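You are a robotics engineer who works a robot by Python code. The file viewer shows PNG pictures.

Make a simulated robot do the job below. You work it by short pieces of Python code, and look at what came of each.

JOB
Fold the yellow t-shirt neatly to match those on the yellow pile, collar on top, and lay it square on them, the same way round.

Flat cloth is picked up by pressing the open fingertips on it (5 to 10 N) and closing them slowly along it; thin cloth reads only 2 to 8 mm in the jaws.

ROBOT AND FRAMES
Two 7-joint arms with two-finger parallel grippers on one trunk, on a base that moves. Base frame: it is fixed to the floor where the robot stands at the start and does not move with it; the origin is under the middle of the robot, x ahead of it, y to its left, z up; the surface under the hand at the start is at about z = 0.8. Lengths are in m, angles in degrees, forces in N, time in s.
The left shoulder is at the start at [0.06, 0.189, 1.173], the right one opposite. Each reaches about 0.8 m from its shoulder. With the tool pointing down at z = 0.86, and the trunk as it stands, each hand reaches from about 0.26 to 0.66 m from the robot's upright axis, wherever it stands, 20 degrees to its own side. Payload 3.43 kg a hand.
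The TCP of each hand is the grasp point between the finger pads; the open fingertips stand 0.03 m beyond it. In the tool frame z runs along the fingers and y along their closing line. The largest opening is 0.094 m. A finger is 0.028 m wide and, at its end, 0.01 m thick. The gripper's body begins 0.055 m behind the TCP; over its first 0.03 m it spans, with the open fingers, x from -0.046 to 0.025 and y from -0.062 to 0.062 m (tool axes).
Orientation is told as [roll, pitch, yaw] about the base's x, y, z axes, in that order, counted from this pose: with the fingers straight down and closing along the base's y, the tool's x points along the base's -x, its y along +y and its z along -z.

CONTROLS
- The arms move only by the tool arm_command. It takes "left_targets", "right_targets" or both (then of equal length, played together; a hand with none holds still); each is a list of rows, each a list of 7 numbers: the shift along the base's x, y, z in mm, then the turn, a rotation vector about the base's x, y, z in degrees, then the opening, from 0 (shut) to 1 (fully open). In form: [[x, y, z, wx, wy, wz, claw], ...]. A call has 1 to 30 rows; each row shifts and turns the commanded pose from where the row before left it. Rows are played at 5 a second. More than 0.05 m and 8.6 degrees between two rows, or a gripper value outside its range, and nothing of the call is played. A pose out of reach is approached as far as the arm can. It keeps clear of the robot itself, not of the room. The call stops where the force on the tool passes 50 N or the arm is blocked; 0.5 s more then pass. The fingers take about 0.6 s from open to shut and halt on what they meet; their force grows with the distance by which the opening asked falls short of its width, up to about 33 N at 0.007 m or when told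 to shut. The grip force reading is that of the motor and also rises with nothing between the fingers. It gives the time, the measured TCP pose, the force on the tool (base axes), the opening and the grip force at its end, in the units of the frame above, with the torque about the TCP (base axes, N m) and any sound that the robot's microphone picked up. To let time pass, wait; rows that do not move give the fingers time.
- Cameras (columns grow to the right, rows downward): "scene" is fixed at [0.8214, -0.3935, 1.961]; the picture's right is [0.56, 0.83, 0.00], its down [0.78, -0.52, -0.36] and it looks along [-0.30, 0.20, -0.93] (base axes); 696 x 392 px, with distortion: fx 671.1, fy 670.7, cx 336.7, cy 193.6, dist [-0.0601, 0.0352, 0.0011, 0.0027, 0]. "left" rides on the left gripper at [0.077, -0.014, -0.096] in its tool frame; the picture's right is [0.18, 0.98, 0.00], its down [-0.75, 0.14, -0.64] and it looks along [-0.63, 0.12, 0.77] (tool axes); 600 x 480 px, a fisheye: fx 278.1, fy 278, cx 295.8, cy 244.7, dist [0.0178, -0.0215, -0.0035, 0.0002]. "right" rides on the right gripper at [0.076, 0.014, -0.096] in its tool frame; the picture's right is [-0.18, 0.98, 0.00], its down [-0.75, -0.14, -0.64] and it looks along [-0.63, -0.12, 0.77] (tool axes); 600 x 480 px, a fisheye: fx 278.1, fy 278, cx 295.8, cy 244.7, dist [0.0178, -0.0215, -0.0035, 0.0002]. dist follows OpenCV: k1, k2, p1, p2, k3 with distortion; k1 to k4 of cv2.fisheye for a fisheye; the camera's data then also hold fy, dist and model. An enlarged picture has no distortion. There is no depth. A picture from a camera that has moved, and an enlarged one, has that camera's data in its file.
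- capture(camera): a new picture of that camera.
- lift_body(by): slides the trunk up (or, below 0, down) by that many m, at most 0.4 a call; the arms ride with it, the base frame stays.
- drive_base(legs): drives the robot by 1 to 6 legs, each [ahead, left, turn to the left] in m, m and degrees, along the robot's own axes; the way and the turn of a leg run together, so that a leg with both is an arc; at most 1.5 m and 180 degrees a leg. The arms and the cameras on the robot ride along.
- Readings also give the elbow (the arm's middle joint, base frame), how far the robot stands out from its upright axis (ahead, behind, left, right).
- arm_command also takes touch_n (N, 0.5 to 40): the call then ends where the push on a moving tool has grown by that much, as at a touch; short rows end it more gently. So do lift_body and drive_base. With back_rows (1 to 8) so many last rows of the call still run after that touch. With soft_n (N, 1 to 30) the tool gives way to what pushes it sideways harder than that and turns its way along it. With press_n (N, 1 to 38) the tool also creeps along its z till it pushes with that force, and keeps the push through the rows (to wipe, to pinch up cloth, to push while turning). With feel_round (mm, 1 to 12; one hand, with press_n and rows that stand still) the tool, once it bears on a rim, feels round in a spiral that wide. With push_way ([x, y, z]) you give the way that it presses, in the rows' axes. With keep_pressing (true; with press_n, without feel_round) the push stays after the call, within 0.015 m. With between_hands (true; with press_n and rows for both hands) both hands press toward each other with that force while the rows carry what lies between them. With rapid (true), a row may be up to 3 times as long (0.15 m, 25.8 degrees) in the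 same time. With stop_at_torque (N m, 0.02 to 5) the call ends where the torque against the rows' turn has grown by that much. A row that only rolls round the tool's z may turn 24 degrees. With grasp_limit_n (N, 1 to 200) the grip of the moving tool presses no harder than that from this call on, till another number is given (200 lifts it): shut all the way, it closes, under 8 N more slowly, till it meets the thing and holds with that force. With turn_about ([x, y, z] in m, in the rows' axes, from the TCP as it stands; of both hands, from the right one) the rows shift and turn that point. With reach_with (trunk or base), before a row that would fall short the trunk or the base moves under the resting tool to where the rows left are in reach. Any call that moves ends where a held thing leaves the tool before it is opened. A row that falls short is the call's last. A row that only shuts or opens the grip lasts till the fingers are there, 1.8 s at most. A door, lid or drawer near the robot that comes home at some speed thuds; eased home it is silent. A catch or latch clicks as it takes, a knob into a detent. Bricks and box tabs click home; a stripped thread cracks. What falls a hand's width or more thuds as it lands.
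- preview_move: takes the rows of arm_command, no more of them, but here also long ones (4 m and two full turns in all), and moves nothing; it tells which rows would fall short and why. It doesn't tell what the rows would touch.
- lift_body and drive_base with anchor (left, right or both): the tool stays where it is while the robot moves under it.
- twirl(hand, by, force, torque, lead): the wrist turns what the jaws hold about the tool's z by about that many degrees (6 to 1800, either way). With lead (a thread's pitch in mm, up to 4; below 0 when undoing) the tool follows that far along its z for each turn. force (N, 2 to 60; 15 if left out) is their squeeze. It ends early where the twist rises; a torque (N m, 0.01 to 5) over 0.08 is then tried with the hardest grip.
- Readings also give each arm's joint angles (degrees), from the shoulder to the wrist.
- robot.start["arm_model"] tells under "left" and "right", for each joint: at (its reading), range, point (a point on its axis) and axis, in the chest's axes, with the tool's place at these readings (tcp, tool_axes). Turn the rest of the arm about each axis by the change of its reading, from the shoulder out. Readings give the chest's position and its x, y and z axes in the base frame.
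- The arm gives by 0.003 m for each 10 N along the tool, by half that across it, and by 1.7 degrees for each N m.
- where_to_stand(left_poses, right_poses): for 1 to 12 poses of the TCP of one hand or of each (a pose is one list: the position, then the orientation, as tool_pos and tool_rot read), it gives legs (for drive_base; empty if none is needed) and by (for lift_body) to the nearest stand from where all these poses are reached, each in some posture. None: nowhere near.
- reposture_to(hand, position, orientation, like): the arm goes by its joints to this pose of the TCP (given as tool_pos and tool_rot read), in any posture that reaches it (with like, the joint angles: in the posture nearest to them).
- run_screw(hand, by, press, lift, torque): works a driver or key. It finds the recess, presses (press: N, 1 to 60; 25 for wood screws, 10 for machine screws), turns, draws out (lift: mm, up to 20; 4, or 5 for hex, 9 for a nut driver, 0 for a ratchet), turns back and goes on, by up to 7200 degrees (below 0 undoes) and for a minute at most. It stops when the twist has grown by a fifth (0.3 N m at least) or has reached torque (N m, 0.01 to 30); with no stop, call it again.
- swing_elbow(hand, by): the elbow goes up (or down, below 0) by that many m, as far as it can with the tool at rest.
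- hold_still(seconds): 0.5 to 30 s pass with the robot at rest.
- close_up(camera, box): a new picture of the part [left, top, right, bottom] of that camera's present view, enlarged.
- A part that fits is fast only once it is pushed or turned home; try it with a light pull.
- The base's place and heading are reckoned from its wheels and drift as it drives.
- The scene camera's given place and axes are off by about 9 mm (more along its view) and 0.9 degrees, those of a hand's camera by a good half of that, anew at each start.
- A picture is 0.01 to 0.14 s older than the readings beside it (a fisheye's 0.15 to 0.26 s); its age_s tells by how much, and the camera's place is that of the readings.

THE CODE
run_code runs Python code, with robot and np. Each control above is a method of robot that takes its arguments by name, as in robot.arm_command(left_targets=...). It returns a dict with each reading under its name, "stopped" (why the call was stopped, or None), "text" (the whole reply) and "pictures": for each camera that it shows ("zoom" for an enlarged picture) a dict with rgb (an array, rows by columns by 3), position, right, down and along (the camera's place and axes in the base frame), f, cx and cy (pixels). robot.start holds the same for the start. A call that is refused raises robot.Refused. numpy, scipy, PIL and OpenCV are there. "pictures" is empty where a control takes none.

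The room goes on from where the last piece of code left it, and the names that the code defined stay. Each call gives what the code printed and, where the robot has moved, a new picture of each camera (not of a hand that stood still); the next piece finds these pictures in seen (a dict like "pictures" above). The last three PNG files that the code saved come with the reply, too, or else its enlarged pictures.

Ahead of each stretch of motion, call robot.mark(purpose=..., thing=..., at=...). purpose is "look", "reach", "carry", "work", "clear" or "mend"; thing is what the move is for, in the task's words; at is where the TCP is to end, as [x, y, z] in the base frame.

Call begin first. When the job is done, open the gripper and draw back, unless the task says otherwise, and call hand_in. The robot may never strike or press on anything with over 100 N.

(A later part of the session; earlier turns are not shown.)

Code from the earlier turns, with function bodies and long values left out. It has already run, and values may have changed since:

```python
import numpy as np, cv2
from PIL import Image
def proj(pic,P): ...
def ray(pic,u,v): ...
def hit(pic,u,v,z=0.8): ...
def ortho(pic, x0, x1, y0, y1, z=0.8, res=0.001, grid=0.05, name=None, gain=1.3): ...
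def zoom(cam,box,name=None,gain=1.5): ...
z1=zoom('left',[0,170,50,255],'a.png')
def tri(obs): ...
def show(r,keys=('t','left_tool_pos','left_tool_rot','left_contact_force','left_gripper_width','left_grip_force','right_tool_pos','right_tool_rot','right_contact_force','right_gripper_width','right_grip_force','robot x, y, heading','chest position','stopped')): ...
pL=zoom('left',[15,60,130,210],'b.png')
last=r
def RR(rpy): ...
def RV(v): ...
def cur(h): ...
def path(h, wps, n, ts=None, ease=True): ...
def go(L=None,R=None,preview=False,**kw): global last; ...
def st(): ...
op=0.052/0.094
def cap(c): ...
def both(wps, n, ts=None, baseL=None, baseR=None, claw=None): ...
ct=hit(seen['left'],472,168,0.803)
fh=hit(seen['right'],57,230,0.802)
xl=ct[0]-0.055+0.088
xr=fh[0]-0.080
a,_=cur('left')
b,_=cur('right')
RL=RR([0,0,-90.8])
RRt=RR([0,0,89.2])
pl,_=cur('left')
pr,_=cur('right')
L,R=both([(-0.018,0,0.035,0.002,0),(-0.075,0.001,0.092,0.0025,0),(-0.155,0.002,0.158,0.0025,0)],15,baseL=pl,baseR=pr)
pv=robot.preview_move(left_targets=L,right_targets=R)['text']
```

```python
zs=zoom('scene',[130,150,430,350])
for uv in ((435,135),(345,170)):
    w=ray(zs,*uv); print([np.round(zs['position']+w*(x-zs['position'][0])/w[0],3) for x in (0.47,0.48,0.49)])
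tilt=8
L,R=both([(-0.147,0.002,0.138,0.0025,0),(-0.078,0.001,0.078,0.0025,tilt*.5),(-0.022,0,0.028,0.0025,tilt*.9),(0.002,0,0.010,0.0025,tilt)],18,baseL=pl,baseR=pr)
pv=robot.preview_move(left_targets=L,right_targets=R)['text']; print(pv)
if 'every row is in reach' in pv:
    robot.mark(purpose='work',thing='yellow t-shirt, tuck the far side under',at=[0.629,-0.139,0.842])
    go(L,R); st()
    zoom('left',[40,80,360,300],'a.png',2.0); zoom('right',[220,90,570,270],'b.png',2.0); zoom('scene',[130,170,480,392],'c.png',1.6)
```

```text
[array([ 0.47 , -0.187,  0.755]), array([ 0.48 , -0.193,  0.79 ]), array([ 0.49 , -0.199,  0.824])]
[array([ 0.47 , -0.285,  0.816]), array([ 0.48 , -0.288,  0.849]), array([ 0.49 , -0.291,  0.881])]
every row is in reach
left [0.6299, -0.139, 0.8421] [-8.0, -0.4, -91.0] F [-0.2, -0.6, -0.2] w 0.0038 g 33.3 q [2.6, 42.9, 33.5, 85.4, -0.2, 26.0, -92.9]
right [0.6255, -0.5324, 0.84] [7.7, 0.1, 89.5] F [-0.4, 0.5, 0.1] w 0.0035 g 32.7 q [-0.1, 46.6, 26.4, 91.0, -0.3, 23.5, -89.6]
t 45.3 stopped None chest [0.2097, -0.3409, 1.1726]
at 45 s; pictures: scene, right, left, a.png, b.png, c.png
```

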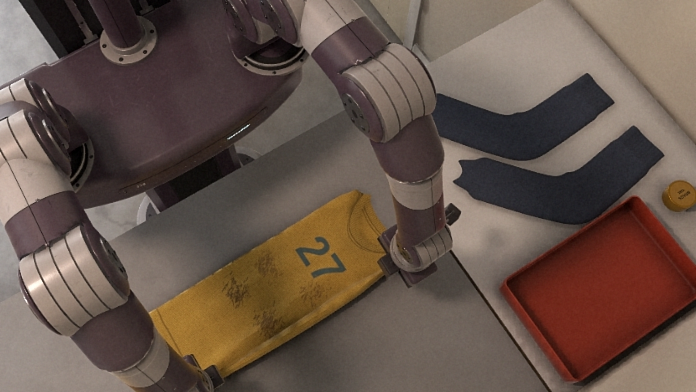

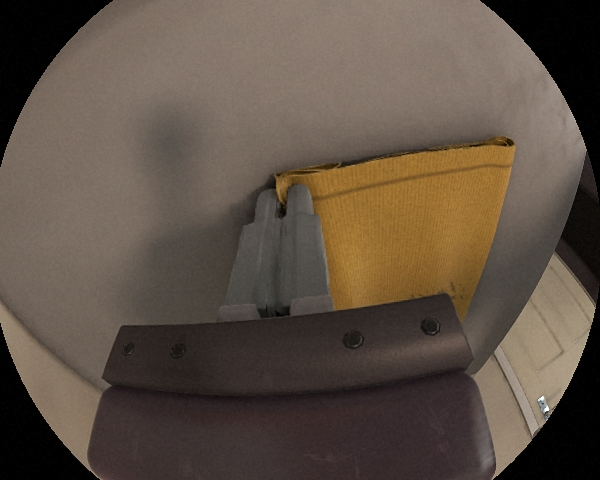

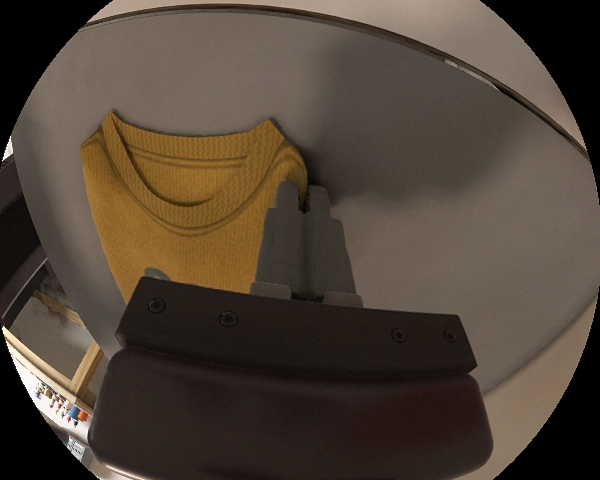

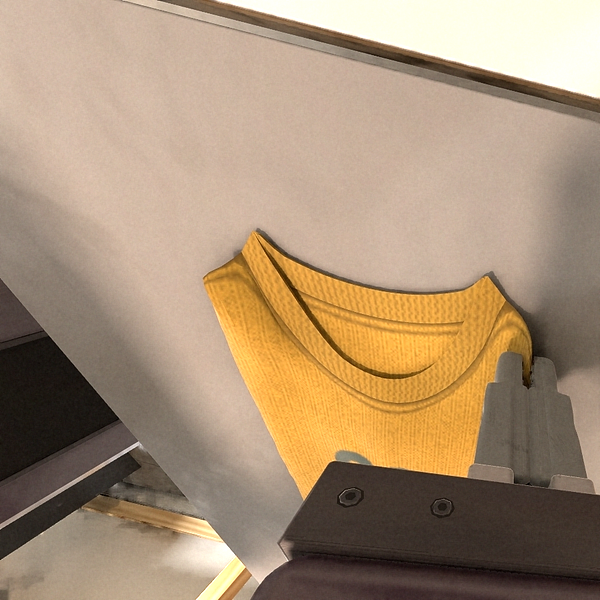

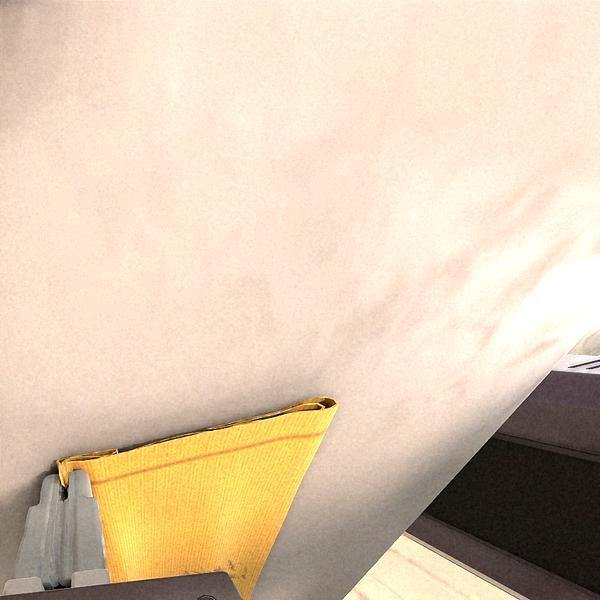

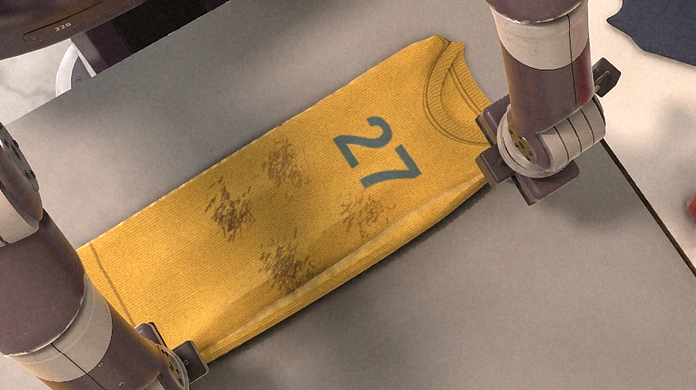

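```python
def base(): 
    b=last['robot x, y, heading']; return np.array(b,float)
def rel(p,Rw,bf,bc):
    # pose that now has the same place on the robot as (p,Rw) will have at base pose bf
    d=RV([0,0,bc[2]-bf[2]])
    return d.apply(np.array(p)-[bf[0],bf[1],0])+[bc[0],bc[1],0], d*Rw
def leg(bc,bf):
    th=np.radians(bf[2]-bc[2]); D=RV([0,0,-bc[2]]).apply([bf[0]-bc[0],bf[1]-bc[1],0])[:2]
    V=np.eye(2) if abs(th)<1e-6 else np.array([[np.sin(th),-(1-np.cos(th))],[1-np.cos(th),np.sin(th)]])/th
    v=np.linalg.solve(V,D); return [float(v[0]),float(v[1]),float(np.degrees(th))]
bc=base()
GL=np.array([0.492,-0.331,0.835]); GR=np.array([0.630,-0.333,0.835])
OL=RR([0,0,-0.8]); OR=RR([0,0,179.2])
op2=0.06/0.094
a,_=cur('left'); b,_=cur('right')
for bf in ([0.17,-0.58,35],[0.17,-0.56,40],[0.19,-0.54,30],[0.15,-0.60,45]):
    l1,Rl1=rel(GL+[0,0,0.09],OL,bf,bc); r1,Rr1=rel(GR+[0,0,0.09],OR,bf,bc)
    L=path('left',[(a+[0.022,0,0.002],RL,op),(a+[0.027,0,0.035],RL,op),(l1,Rl1,op2),(l1-[0,0,0.095],Rl1,op2)],24,ts=[0.15,0.3,0.8,1],ease=False)
    R=path('right',[(b+[0.022,0,0.002],RRt,op),(b+[0.027,0,0.035],RRt,op),(r1,Rr1,op2),(r1-[0,0,0.095],Rr1,op2)],24,ts=[0.15,0.3,0.8,1],ease=False)
    print(bf,np.round(l1,3),np.round(r1,3),np.round(leg(bc,bf),3),robot.preview_move(left_targets=L,right_targets=R)['text'])
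```

```text
[0.17, -0.58, 35] [ 0.615 -0.323  0.925] [ 0.727 -0.404  0.925] [-0.11  -0.221 35.3  ] every row is in reach
[0.17, -0.56, 40] [ 0.602 -0.374  0.925] [ 0.706 -0.464  0.925] [-0.113 -0.198 40.3  ] every row is in reach
[0.19, -0.54, 30] [ 0.575 -0.312  0.925] [ 0.693 -0.383  0.925] [-0.07  -0.191 30.3  ] every row is in reach
[0.15, -0.6, 45] [ 0.64  -0.394  0.925] [ 0.736 -0.493  0.925] [-0.157 -0.224 45.3  ] every row is in reach
at 45 s; pictures: scene
```

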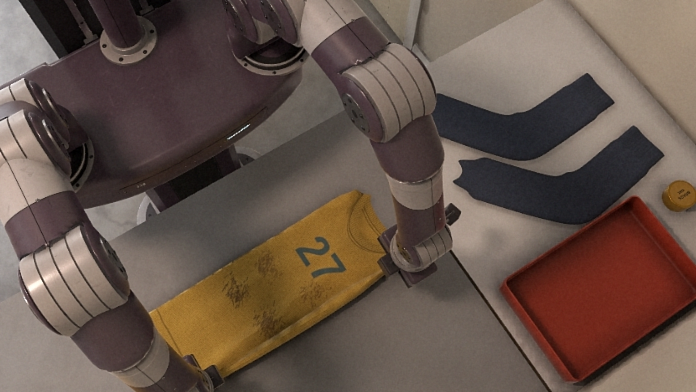

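```python
for bf in ([0.17,-0.58,35],[0.17,-0.57,42]):
  for sh in (0.015,0.03,0.05,0.1):
    l1,Rl1=rel(GL+[sh,0,0.09],OL,bf,bc); r1,Rr1=rel(GR+[0,0,0.09],OR,bf,bc)
    L=path('left',[(a+[0.022,0,0.002],RL,op),(a+[0.027,0,0.035],RL,op),(l1,Rl1,op2),(l1-[0,0,0.095],Rl1,op2)],24,ts=[0.15,0.3,0.8,1],ease=False)
    R=path('right',[(b+[0.022,0,0.002],RRt,op),(b+[0.027,0,0.035],RRt,op),(r1,Rr1,op2),(r1-[0,0,0.095],Rr1,op2)],24,ts=[0.15,0.3,0.8,1],ease=False)
    print(bf,sh,robot.preview_move(left_targets=L,right_targets=R)['text'][:420])
```

```text
[0.17, -0.58, 35] 0.015 every row is in reach
[0.17, -0.58, 35] 0.03 every row is in reach
[0.17, -0.58, 35] 0.05 every row is in reach
[0.17, -0.58, 35] 0.1 left hand would fall short: row 17, 18 (row 17: the arm would meet the other arm; short by 0.015 m and 3.0 degrees; another posture of the arm reaches the last pose; with reach_with the robot looks for a place from which the rows are in reach)
right hand would fall short: row 17, 18 (row 17: the arm would meet the other arm; short by 0.005 m and 2.0 degrees; another posture of the arm reaches the last pose; with reac
[0.17, -0.57, 42] 0.015 every row is in reach
[0.17, -0.57, 42] 0.03 every row is in reach
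[0.17, -0.57, 42] 0.05 every row is in reach
[0.17, -0.57, 42] 0.1 left hand would fall short: row 17, 18 (row 17: the arm would meet the other arm; short by 0.016 m and 2.0 degrees; another posture of the arm reaches the last pose; with reach_with the robot looks for a place from which the rows are in reach)
right hand would fall short: row 18 (row 18: the arm would meet the other arm; short by 0.005 m and 4.0 degrees; another posture of the arm reaches the last pose; with reach_wi
at 45 s; pictures: scene
```

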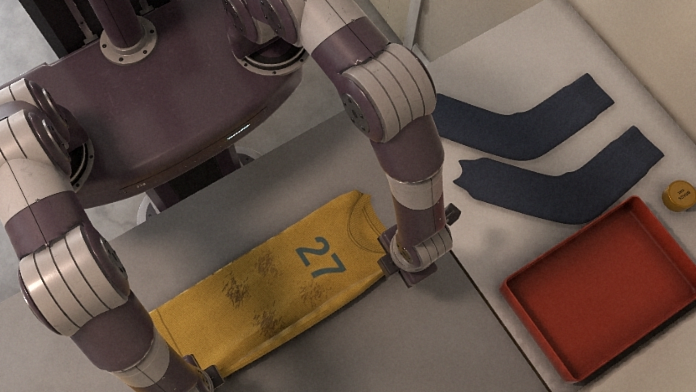

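```python
bf=[0.17,-0.58,35]
l1,Rl1=rel(GL+[0,0,0.085],OL,bf,bc); r1,Rr1=rel(GR+[0,0,0.085],OR,bf,bc)
L=path('left',[(a+[0.022,0,0.002],RL,op),(a+[0.027,0,0.035],RL,op),((a+l1)/2+[0.012,0.02,0.035],RV([0,0,25])*RL,op2),(l1,Rl1,op2)],18,ts=[4/18,7/18,12.5/18,1],ease=False)
R=path('right',[(b+[0.022,0,0.002],RRt,op),(b+[0.027,0,0.035],RRt,op),((b+r1)/2+[0.008,-0.015,0.035],RV([0,0,25])*RRt,op2),(r1,Rr1,op2)],18,ts=[4/18,7/18,12.5/18,1],ease=False)
pv=robot.preview_move(left_targets=L,right_targets=R)['text']; print(pv)
if 'every row is in reach' in pv:
    robot.mark(purpose='clear',thing='yellow t-shirt, far fold',at=list(map(float,a+[0.027,0,0.035])))
    go(L[:7],R[:7])
    P2=last['pictures']
    robot.mark(purpose='reach',thing='yellow t-shirt, middle of the strip',at=list(map(float,GL)))
    go(L[7:],R[7:]); st()
    A=ortho(P2['left'],0.42,0.72,-0.3,-0.05,res=0.0005,grid=0.02,gain=1.6,z=0.805)
    B=ortho(P2['right'],0.42,0.72,-0.62,-0.37,res=0.0005,grid=0.02,gain=1.6,z=0.805)
    Image.fromarray(np.hstack([A,B])).save('a.png')
    ortho(P2['scene'],0.4,0.72,-0.62,-0.05,res=0.0006,grid=0.02,gain=1.5,name='b.png',z=0.805)
```

```text
every row is in reach
left [0.614, -0.3227, 0.9194] [0.1, 0.1, -36.2] F [-0.4, 0.1, -0.1] w 0.0609 g 0.0 q [-26.0, 29.6, 32.5, 92.3, -0.5, 25.6, -9.3]
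right [0.7262, -0.4049, 0.9198] [0.0, -0.1, 144.1] F [-0.3, -0.4, -0.5] w 0.0594 g 0.0 q [-15.8, 48.9, 15.7, 76.2, 0.0, 39.1, -128.7]
t 49.8 stopped None chest [0.2094, -0.3411, 1.1725]
Traceback (most recent call last):
  File "code24", line 13, in <module>
    A=ortho(P2['left'],0.42,0.72,-0.3,-0.05,res=0.0005,grid=0.02,gain=1.6,z=0.805)
            ~~^^^^^^^^
KeyError: 'left'
at 50 s; pictures: scene, right, left
```

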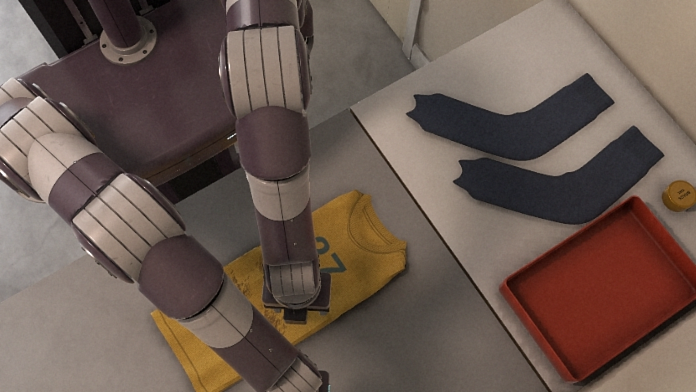

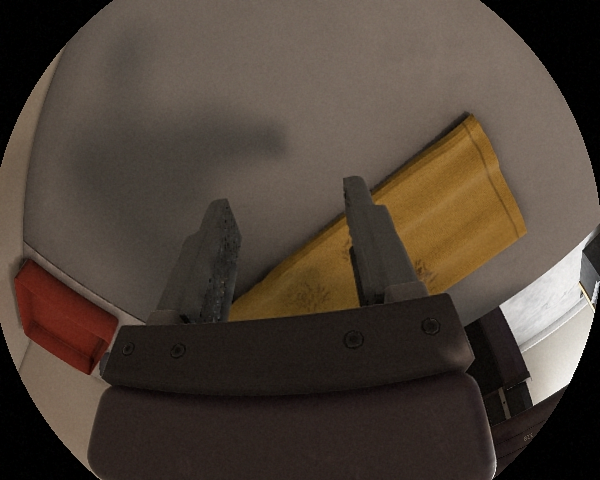

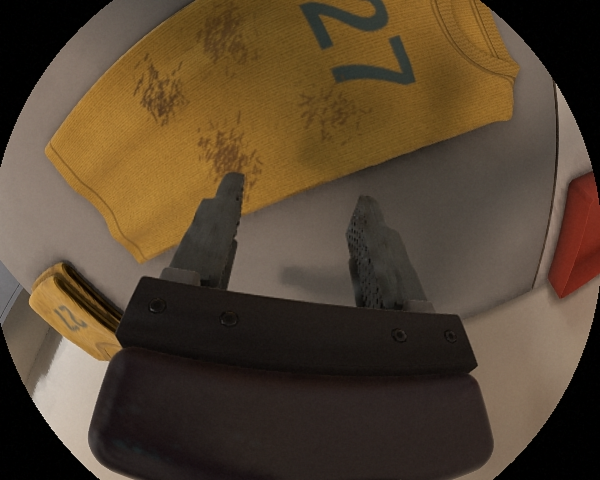

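```python
S2=dict(seen)
A=ortho(S2['left'],0.42,0.72,-0.6,-0.05,res=0.0006,grid=0.02,gain=1.6,z=0.807)
B=ortho(S2['right'],0.42,0.72,-0.6,-0.05,res=0.0006,grid=0.02,gain=1.6,z=0.807)
C=ortho(zoom('scene',[130,170,480,392]),0.42,0.72,-0.6,-0.05,res=0.0006,grid=0.02,gain=1.6,z=0.807)
Image.fromarray(np.vstack([A,B,C])).save('a.png')
zoom('left',[20,130,170,280],'b.png',2); zoom('right',[400,95,560,255],'c.png',2)
```

```text
at 50 s; pictures: a.png, b.png, c.png
```

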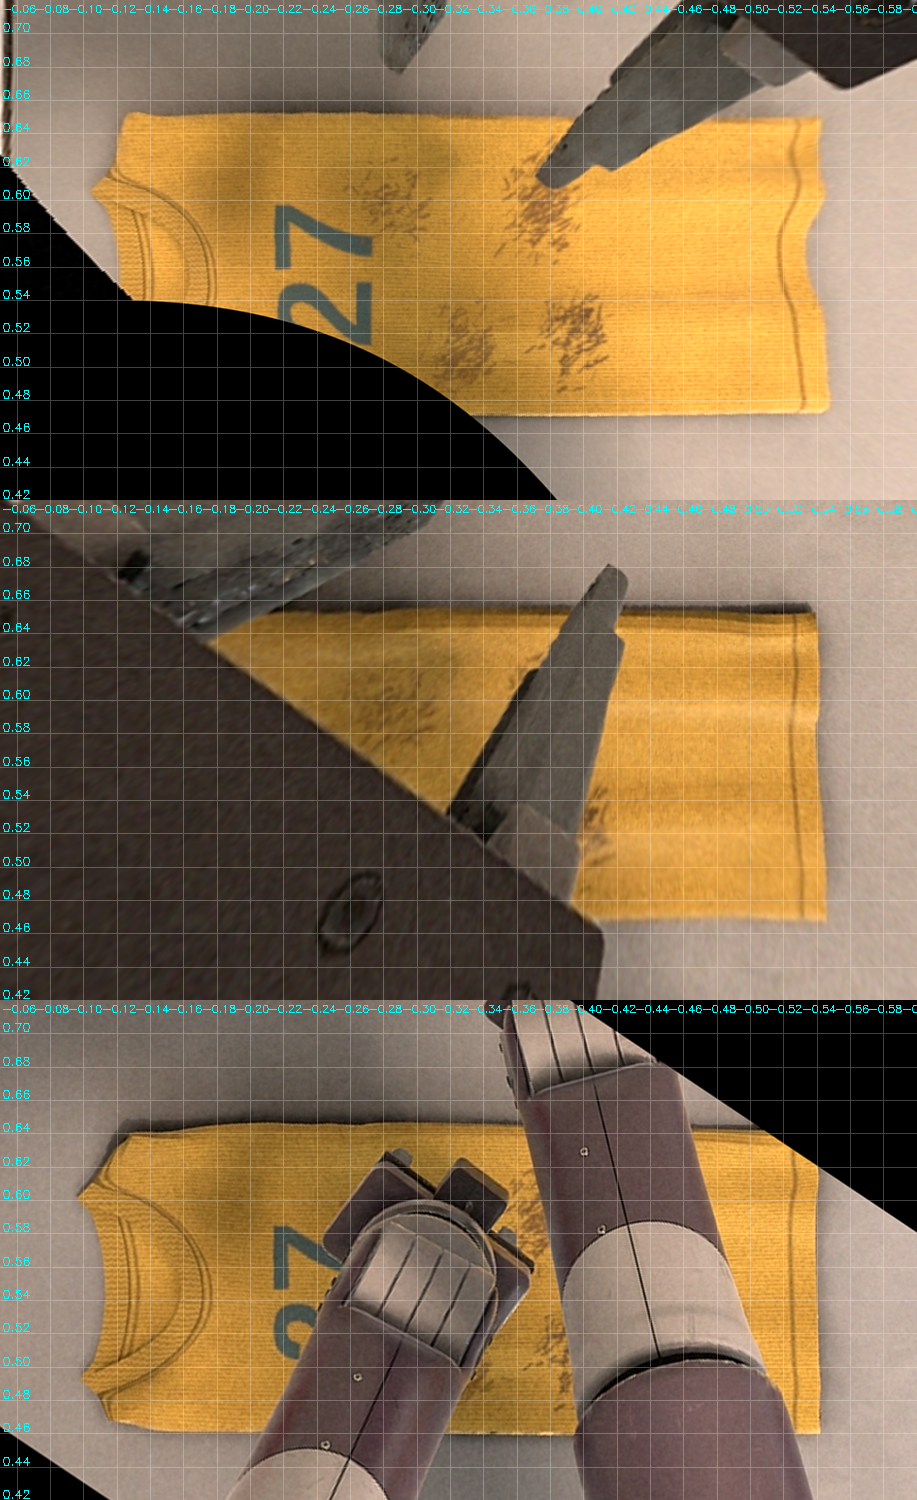

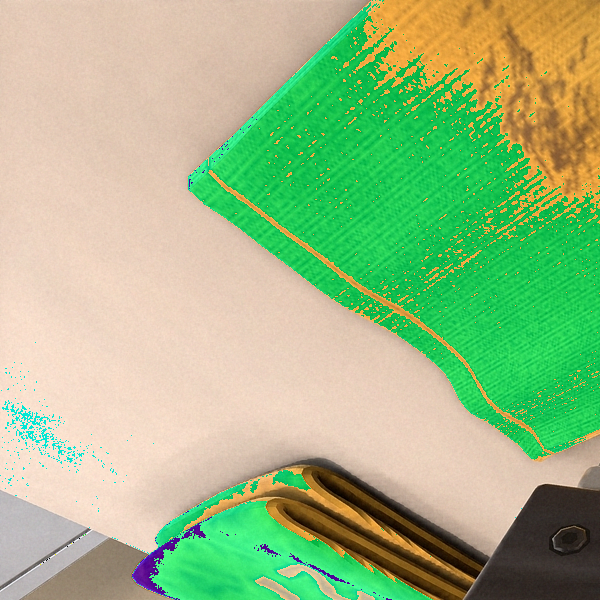

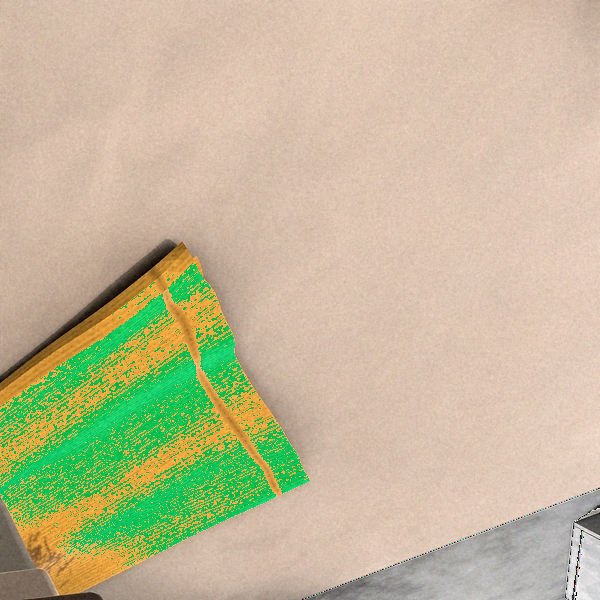

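```python
def zoom(cam,box,name=None,gain=1.5):
    z=robot.close_up(camera=cam,box=box)['pictures']['zoom']
    if name: Image.fromarray(np.clip(z['rgb']*float(gain),0,255).astype(np.uint8)).save(name)
    return z
robot.mark(purpose='reach',thing='yellow t-shirt, middle of the strip',at=[0.492,-0.331,0.835])
last=robot.drive_base(legs=[leg(base(),bf)]); st(); print(last['robot x, y, heading'])
cl=cap('left'); cr=cap('right')
A=ortho(cl,0.42,0.72,-0.6,-0.05,res=0.0006,grid=0.02,gain=1.6,z=0.807)
B=ortho(cr,0.42,0.72,-0.6,-0.05,res=0.0006,grid=0.02,gain=1.6,z=0.807)
Image.fromarray(np.vstack([A,B])).save('a.png')
```

```text
left [0.4891, -0.3337, 0.9192] [0.0, 0.1, -0.8] F [-0.2, -0.2, -0.1] w 0.0609 g 0.0 q [-25.9, 29.7, 32.4, 92.2, -0.3, 25.7, -9.7]
right [0.6286, -0.3357, 0.9195] [0.1, -0.1, 179.4] F [-0.1, -0.3, -0.6] w 0.0594 g 0.1 q [-15.7, 49.0, 15.6, 76.0, 0.0, 39.2, -128.7]
t 52.0 stopped None chest [0.1696, -0.5837, 1.1724]
[0.1668, -0.5849, 35.1]
at 52 s; pictures: scene, right, left, a.png
```

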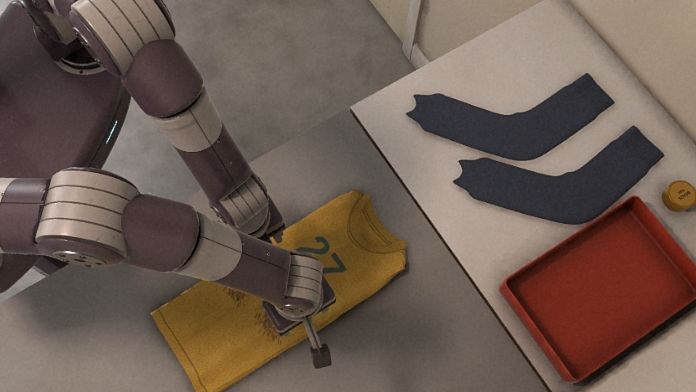

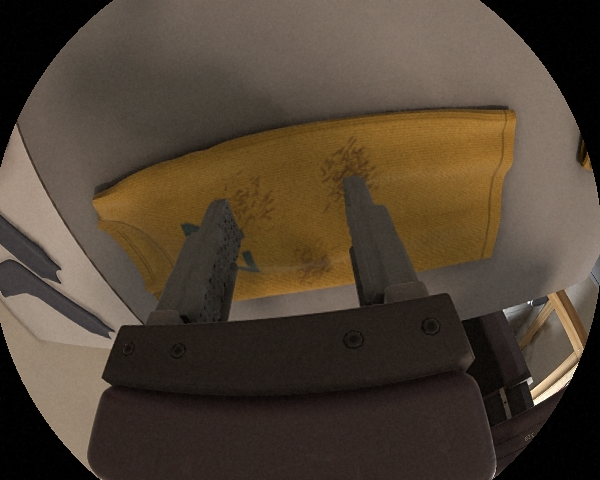

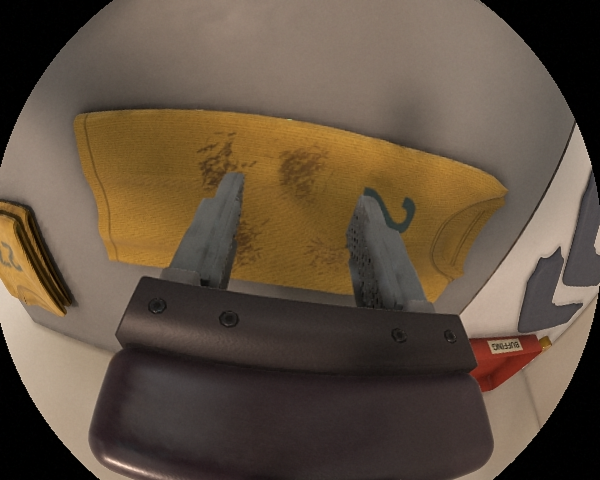

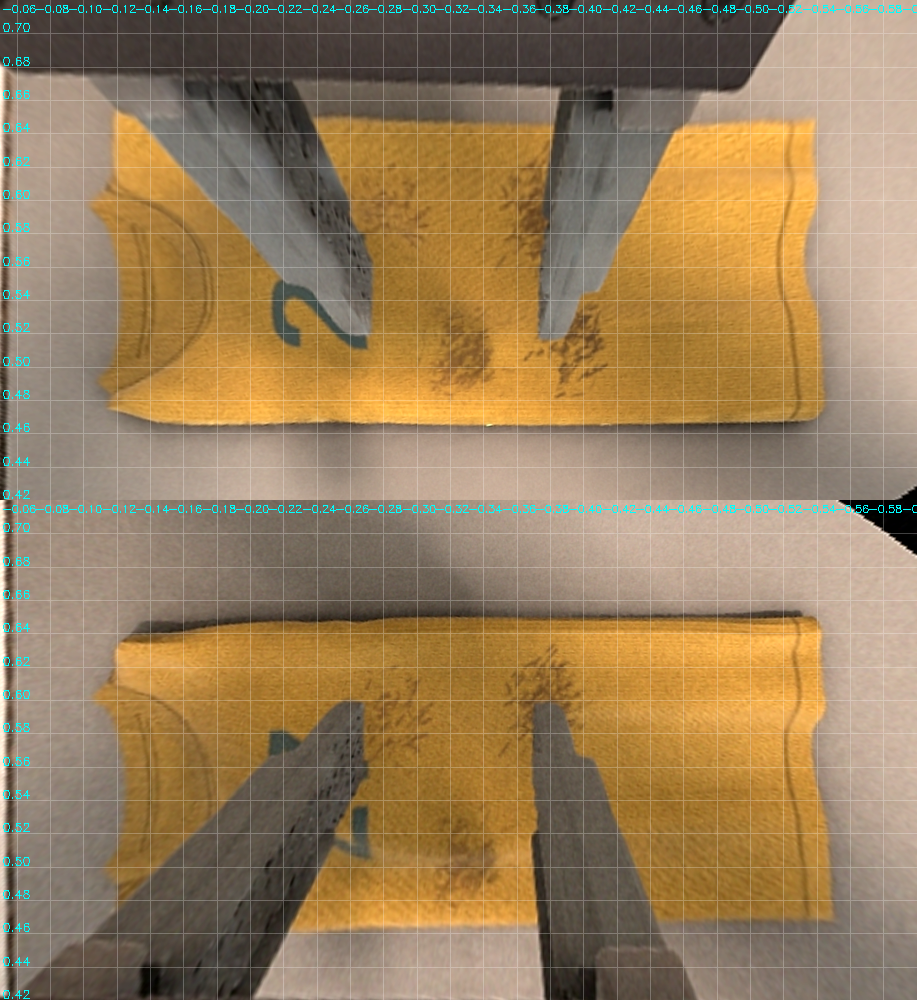

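```python
OL=RR([0,0,0]); OR=RR([0,0,180])
GL=np.array([0.487,-0.332,0.84]); GR=np.array([0.628,-0.332,0.839])
L=path('left',[(GL+[0,0,0.012],OL,op2),(GL,OL,op2)],5,ts=[0.8,1],ease=False)+[[0,0,0,0,0,0,op2]]*6
R=path('right',[(GR+[0,0,0.012],OR,op2),(GR,OR,op2)],5,ts=[0.8,1],ease=False)+[[0,0,0,0,0,0,op2]]*6
go(L[:4],R[:4]); go(L[4:],R[4:],press_n=8); st()
if min(last['left_contact_force'][2],last['right_contact_force'][2])>4:
    robot.mark(purpose='work',thing='yellow t-shirt, pinch the half-fold line',at=[0.487,-0.332,0.834])
    rows=[[0,0,0,0,0,0,float(w/94)] for w in (54,48,42,36,30,24,18,0,0)]
    go(rows,rows,press_n=8); st()
    zoom('left',[200,100,400,260],'a.png',2.0); zoom('right',[190,110,390,270],'b.png',2.0); zoom('scene',[130,170,480,392],'c.png',1.6)
```

```text
left [0.4874, -0.3336, 0.8343] [0.1, 0.1, -0.1] F [0.2, -0.3, 7.7] w 0.0597 g 0.0 q [-25.5, 42.7, 35.6, 84.4, -0.4, 17.3, -9.1]
right [0.6283, -0.3336, 0.8317] [-0.4, 0.1, 179.9] F [-1.3, -0.1, 7.8] w 0.0594 g 0.2 q [-15.9, 61.6, 17.2, 68.1, 0.3, 32.7, -129.2]
t 55.1 stopped None chest [0.1686, -0.5862, 1.1728]
left [0.4875, -0.3333, 0.8343] [0.0, -0.2, -0.2] F [0.1, 0.1, 8.7] w 0.0067 g 23.5 q [-25.4, 42.6, 35.7, 84.5, -0.1, 16.9, -9.7]
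right [0.6281, -0.3337, 0.8321] [-0.4, 0.2, -179.8] F [-1.3, -0.1, 6.8] w 0.0075 g 22.7 q [-16.0, 61.4, 17.4, 68.2, 0.1, 32.6, -129.3]
t 59.1 stopped None chest [0.1685, -0.5862, 1.1727]
at 59 s; pictures: scene, right, left, a.png, b.png, c.png
```

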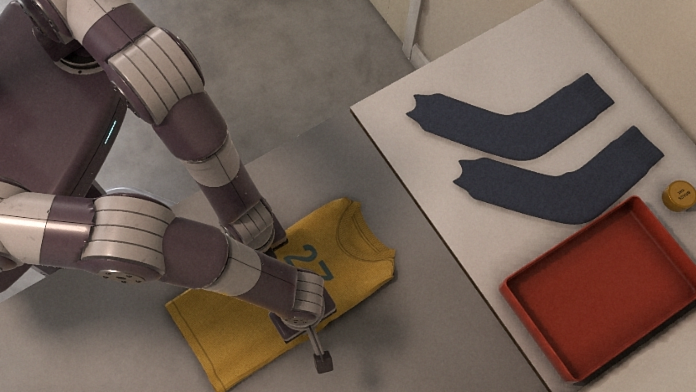

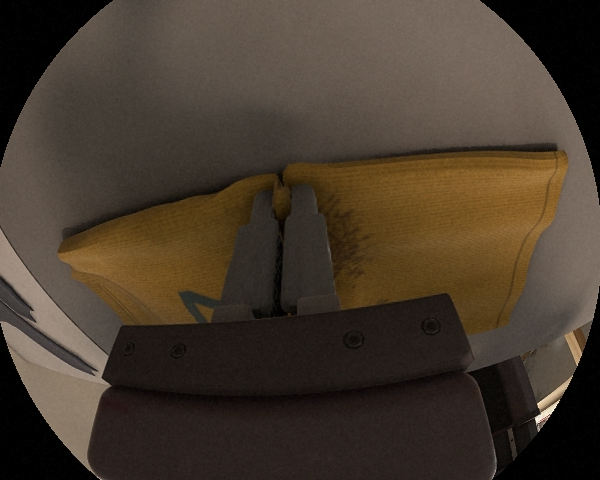

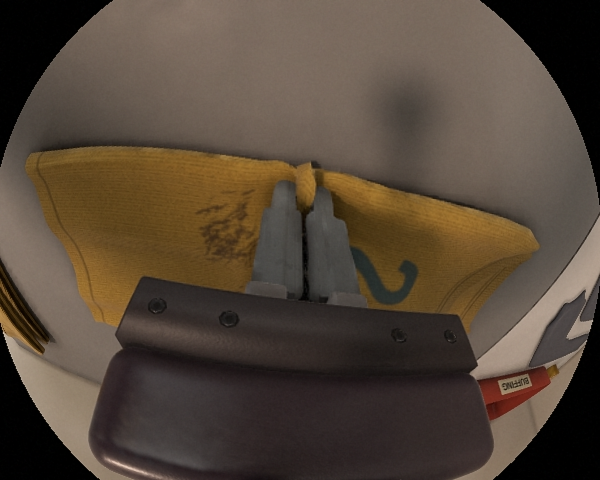

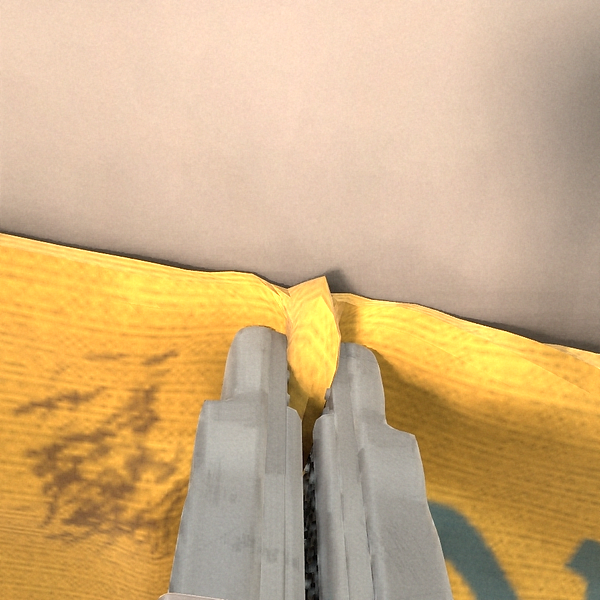

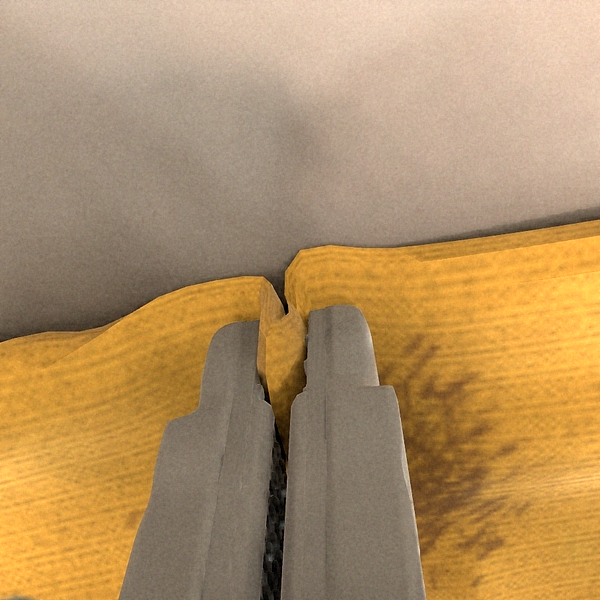

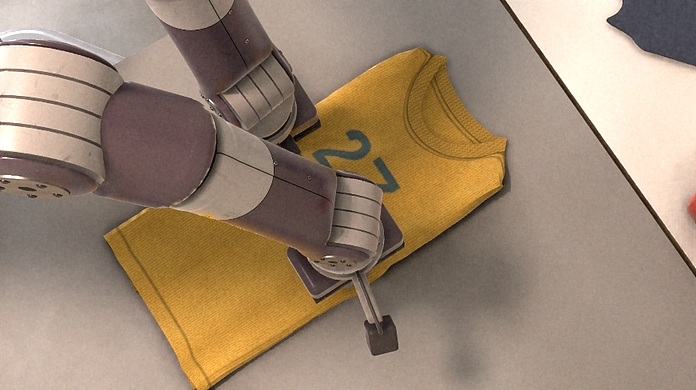

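```python
robot.mark(purpose='work',thing='yellow t-shirt, fold in half by lifting its middle',at=[0.487,-0.333,1.10])
rows=[[0,0,dz,0,0,0,0] for dz in (4,9,12,15)]
go(rows,rows); st()
if min(last['left_gripper_width'],last['right_gripper_width'])>0.004:
    last=robot.lift_body(by=0.23); st()
    zoom('left',[200,80,400,260],'a.png',2.0); zoom('right',[190,90,390,270],'b.png',2.0); zoom('scene',[130,170,480,392],'c.png',1.6)
```

```text
left [0.4871, -0.3334, 0.871] [0.0, -0.1, -0.2] F [0.0, 0.0, -0.8] w 0.0064 g 22.3 q [-25.5, 36.4, 34.8, 88.6, -0.1, 20.0, -9.6]
right [0.628, -0.3335, 0.8689] [-0.4, 0.2, -179.8] F [-0.4, -0.4, -0.7] w 0.0072 g 22.5 q [-16.0, 55.6, 17.3, 71.9, 0.0, 34.7, -129.2]
t 60.4 stopped None chest [0.1698, -0.5855, 1.1726]
left [0.4873, -0.3333, 1.1001] [0.0, 0.0, -0.1] F [0.3, 0.1, -0.7] w 0.0064 g 22.8 q [-25.5, 36.6, 33.9, 89.5, -0.1, 19.8, -9.5]
right [0.6287, -0.3332, 1.0983] [-0.3, 0.2, -179.8] F [-0.7, -0.3, -0.8] w 0.0072 g 22.8 q [-16.0, 55.4, 17.1, 72.2, 0.0, 34.8, -129.2]
t 63.7 stopped None chest [0.1706, -0.585, 1.4004]
at 64 s; pictures: scene, right, left, a.png, b.png, c.png
```

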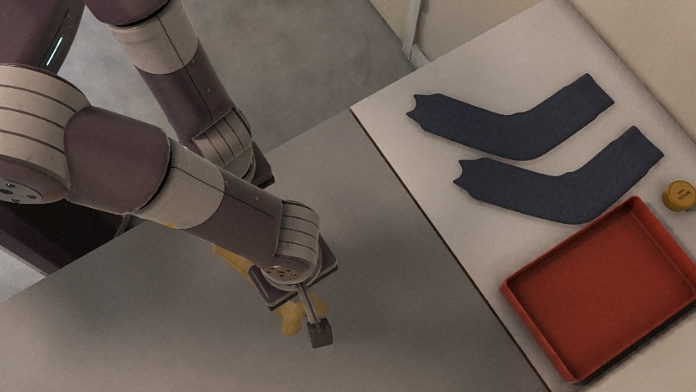

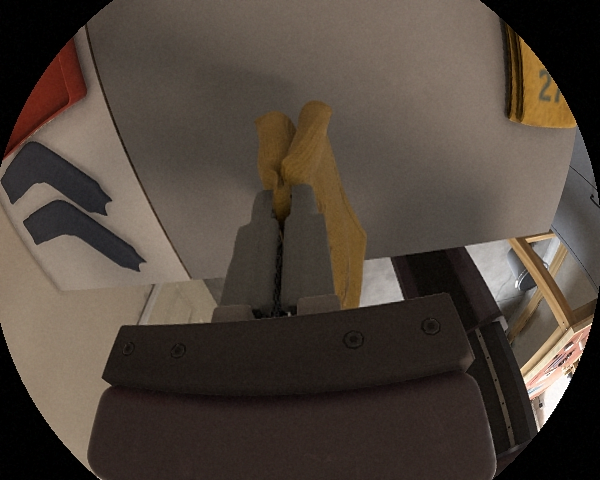

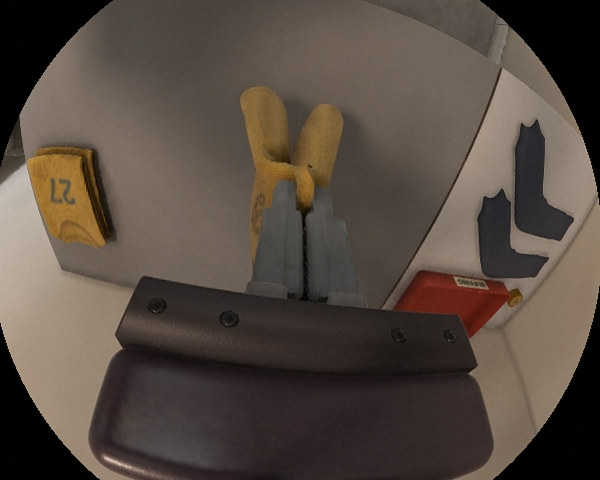

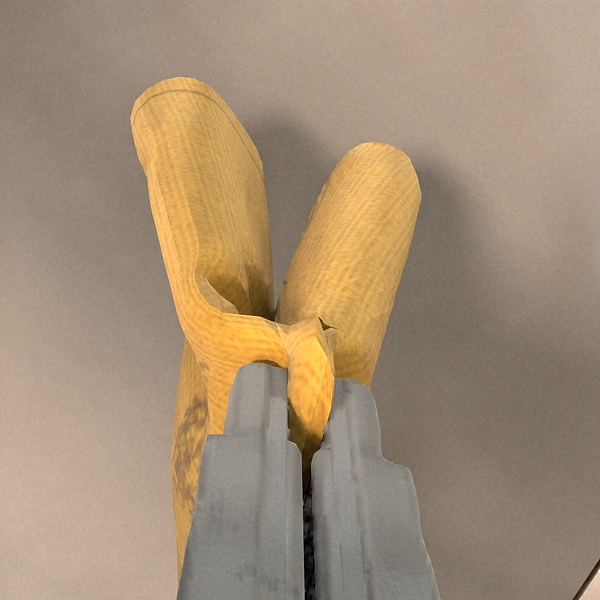

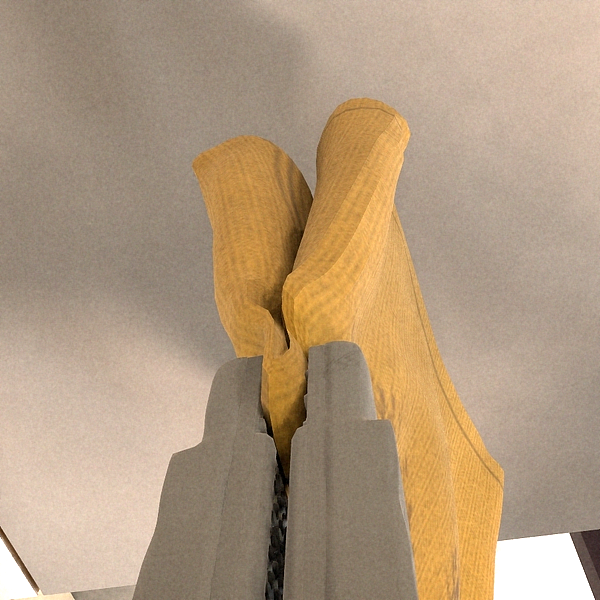

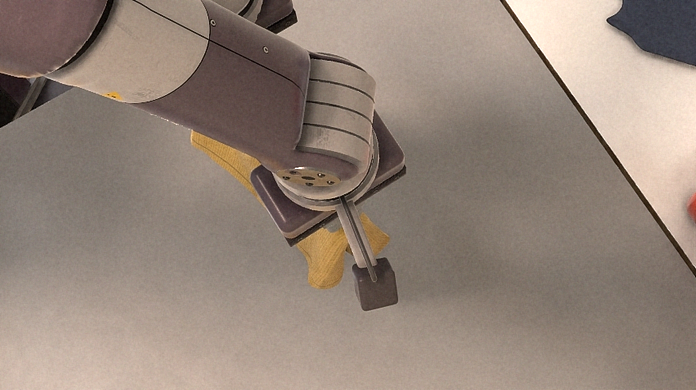

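```python
robot.mark(purpose='carry',thing='yellow t-shirt to the yellow pile',at=[0.80,-0.705,1.09])
last=robot.drive_base(legs=[leg(base(),[0.215,-0.775,0])]); st(); print(last['robot x, y, heading'])
S3={'left':cap('left'),'right':cap('right')}
A=ortho(S3['left'],0.52,0.9,-0.95,-0.6,z=0.822,res=0.0007,grid=0.02,gain=1.6)
B=ortho(S3['right'],0.52,0.9,-0.95,-0.6,z=0.822,res=0.0007,grid=0.02,gain=1.6)
Image.fromarray(np.hstack([A,B])).save('a.png')
```

```text
left [0.6274, -0.7495, 1.1004] [-0.1, -0.1, -34.4] F [-0.1, -0.2, -0.7] w 0.0064 g 22.4 q [-25.5, 36.5, 33.9, 89.5, -0.1, 20.0, -9.4]
right [0.7436, -0.8295, 1.0985] [-0.1, 0.1, 145.5] F [-0.4, 0.3, -0.6] w 0.007 g 22.8 q [-16.0, 55.5, 17.0, 72.1, 0.2, 35.0, -129.0]
t 66.4 stopped None chest [0.2239, -0.7776, 1.4005]
[0.2184, -0.7805, 0.7]
at 66 s; pictures: scene, right, left, a.png
```

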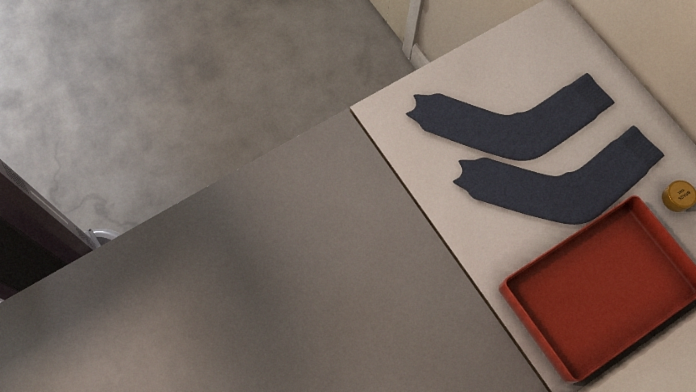

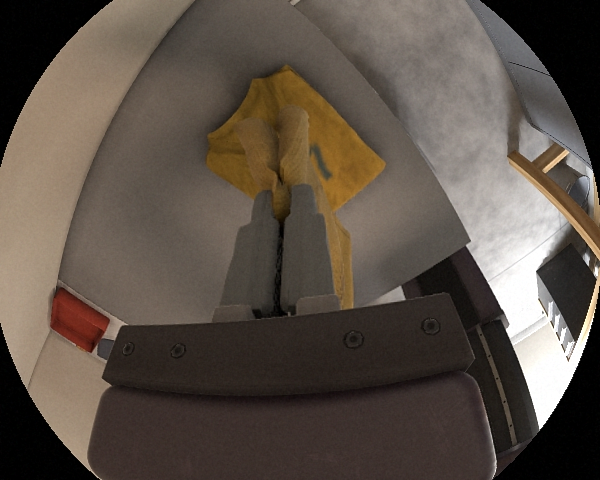

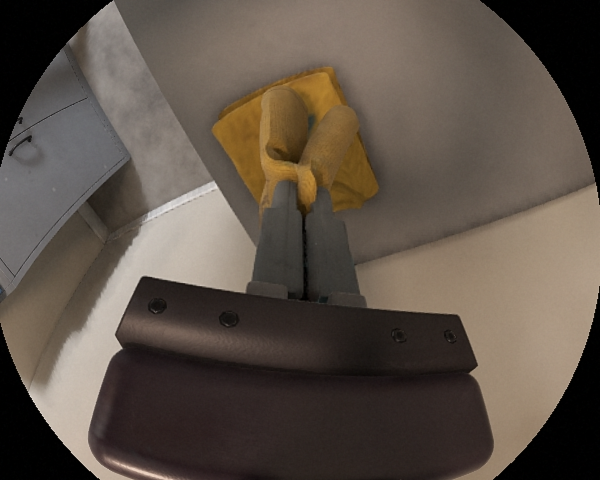

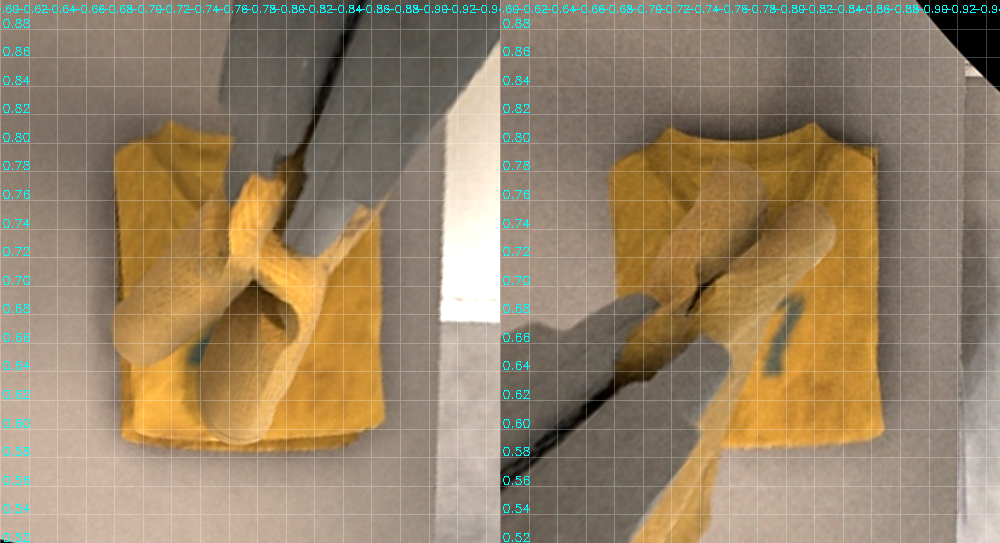

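```python
def side(pic,y,x0=0.55,x1=0.85,z0=0.77,z1=0.87,res=0.0003):
    xs=np.arange(x0,x1,res); zs=np.arange(z1,z0,-res); Z,X=np.meshgrid(zs,xs,indexing='ij')
    uv=proj(pic,np.stack([X,np.full_like(X,y),Z],-1)).astype(np.float32)
    im=np.clip(cv2.remap(pic['rgb'],uv[...,0],uv[...,1],cv2.INTER_CUBIC)*1.8,0,255).astype(np.uint8)
    for z in np.arange(0.78,z1,0.01):
        r=int((z1-z)/res); cv2.line(im,(0,r),(40,r),(255,255,255),1); cv2.putText(im,'%.2f'%z,(42,r+4),0,0.4,(0,255,255),1)
    for x in np.arange(0.56,x1,0.02):
        c=int((x-x0)/res); cv2.putText(im,'%.2f'%x,(c-14,12),0,0.4,(0,255,255),1)
    return im
Image.fromarray(np.vstack([side(z1,-0.672),side(pL,-0.68),side(S2['left'],-0.68)])).save('a.png')
zl=zoom('left',[195,50,395,250]); zr=zoom('right',[195,50,395,250])
A=ortho(zl,0.56,0.84,-0.9,-0.65,z=0.828,res=0.0005,grid=0.02,gain=1.7)
B=ortho(zr,0.56,0.84,-0.9,-0.65,z=0.828,res=0.0005,grid=0.02,gain=1.7)
Image.fromarray(np.hstack([A,B])).save('b.png')
print(zl['position'],zr['position'])
```

```text
[ 0.5557 -0.7211  1.1981] [ 0.7988 -0.888   1.1952]
at 69 s; pictures: a.png, b.png
```

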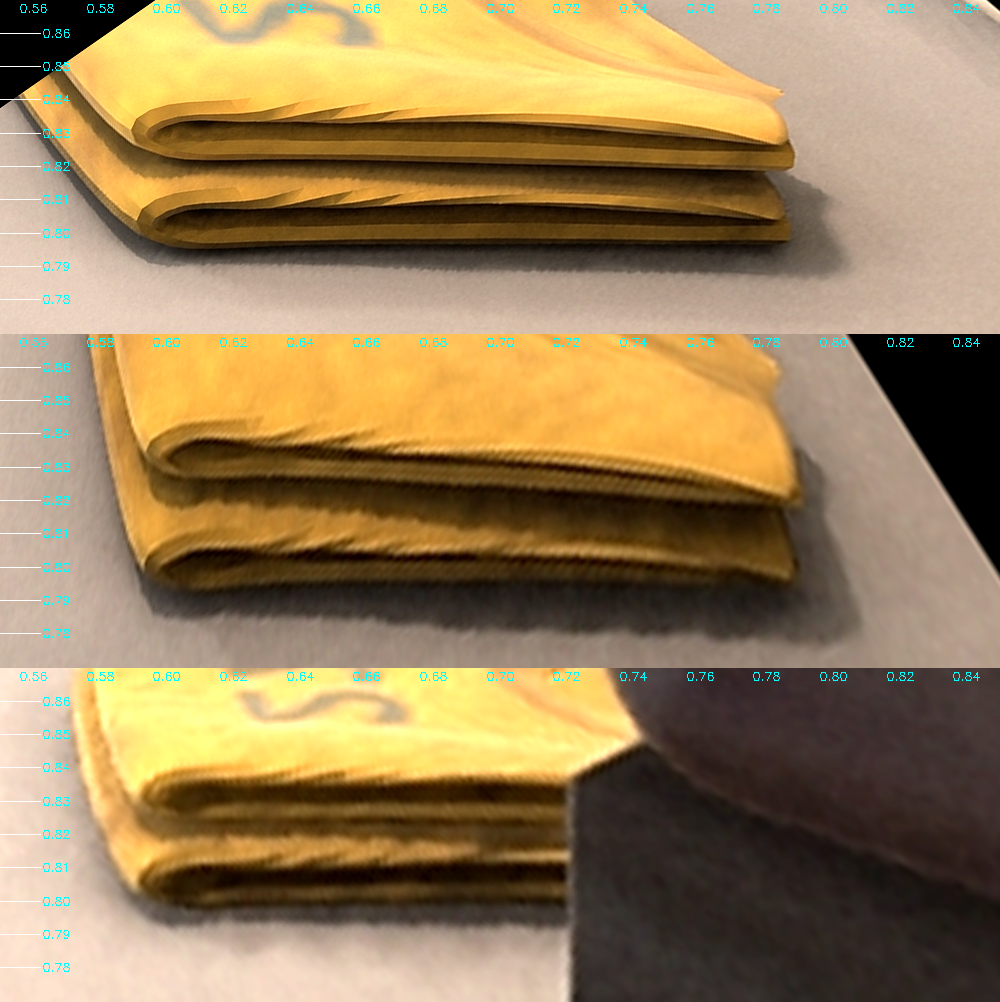

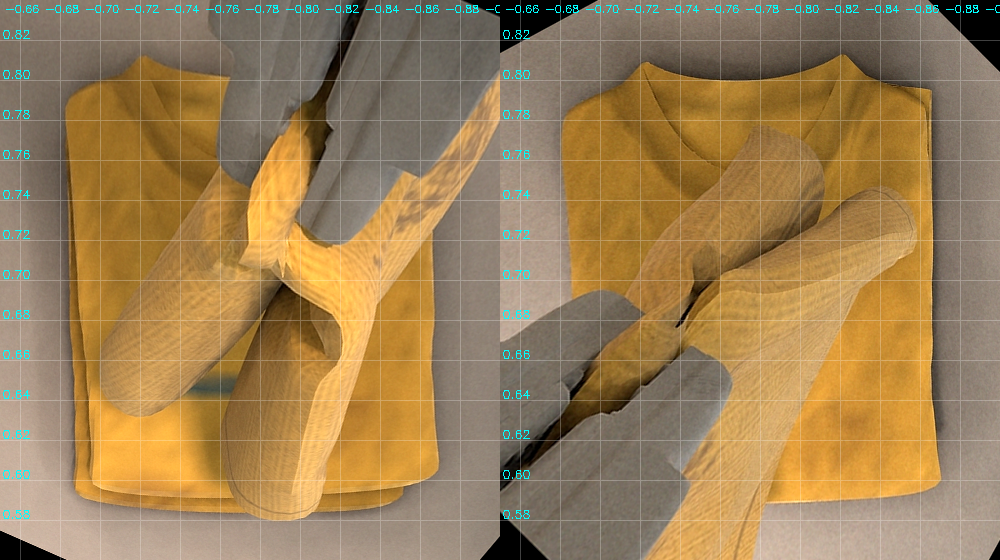

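```python
a,Ra=cur('left'); b,Rb=cur('right')
half=np.linalg.norm((a-b)[:2])/2; c0=(a+b)/2
yaw0=np.degrees(np.arctan2((a-b)[1],(a-b)[0]))-90   # direction of the collar side
print(half,c0,yaw0)
def pair(tip,yaw,tilt):
    Rz=RV([0,0,yaw]); Rt=Rz*RV([0,tilt,0])
    c=np.array(tip)+Rt.apply([0,0,0.03])
    return (c+Rz.apply([0,half,0.001]),Rt*RV([0,0,-90])),(c+Rz.apply([0,-half,-0.001]),Rt*RV([0,0,90]))
def pairpath(keys,n,ts=None,claw=0,ease=True):
    W=[pair(*k) for k in keys]
    return path('left',[(w[0][0],w[0][1],claw) for w in W],n,ts,ease),path('right',[(w[1][0],w[1][1],claw) for w in W],n,ts,ease)
t0=c0-[0,0,0.03]; t1=np.array([0.845,-0.771,1.048]); YAW=1.7
ss=np.linspace(0,1,7)[1:]
keys=[(t0+(t1-t0)*[s,s,s*s],yaw0+(YAW-yaw0)*s,-12*s*s) for s in ss]
L,R=pairpath(keys,16,ts=ss)
lay=[([0.815,-0.772,1.012],YAW,-15),([0.77,-0.7735,0.982],YAW,-19),([0.70,-0.7755,0.928],YAW,-25),([0.65,-0.777,0.883],YAW,-28),([0.618,-0.778,0.851],YAW,-30)]
L2,R2=pairpath(keys+lay,30,ts=np.r_[ss*0.5,0.6,0.7,0.8,0.9,1.0],ease=False)
print(robot.preview_move(left_targets=L2,right_targets=R2)['text'])
pv=robot.preview_move(left_targets=L,right_targets=R)['text']; print(pv)
```

```text
0.07053800394113802 [ 0.6855  -0.7895   1.09945] 55.453826461704125
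every row is in reach
every row is in reach
at 69 s; pictures: scene
```

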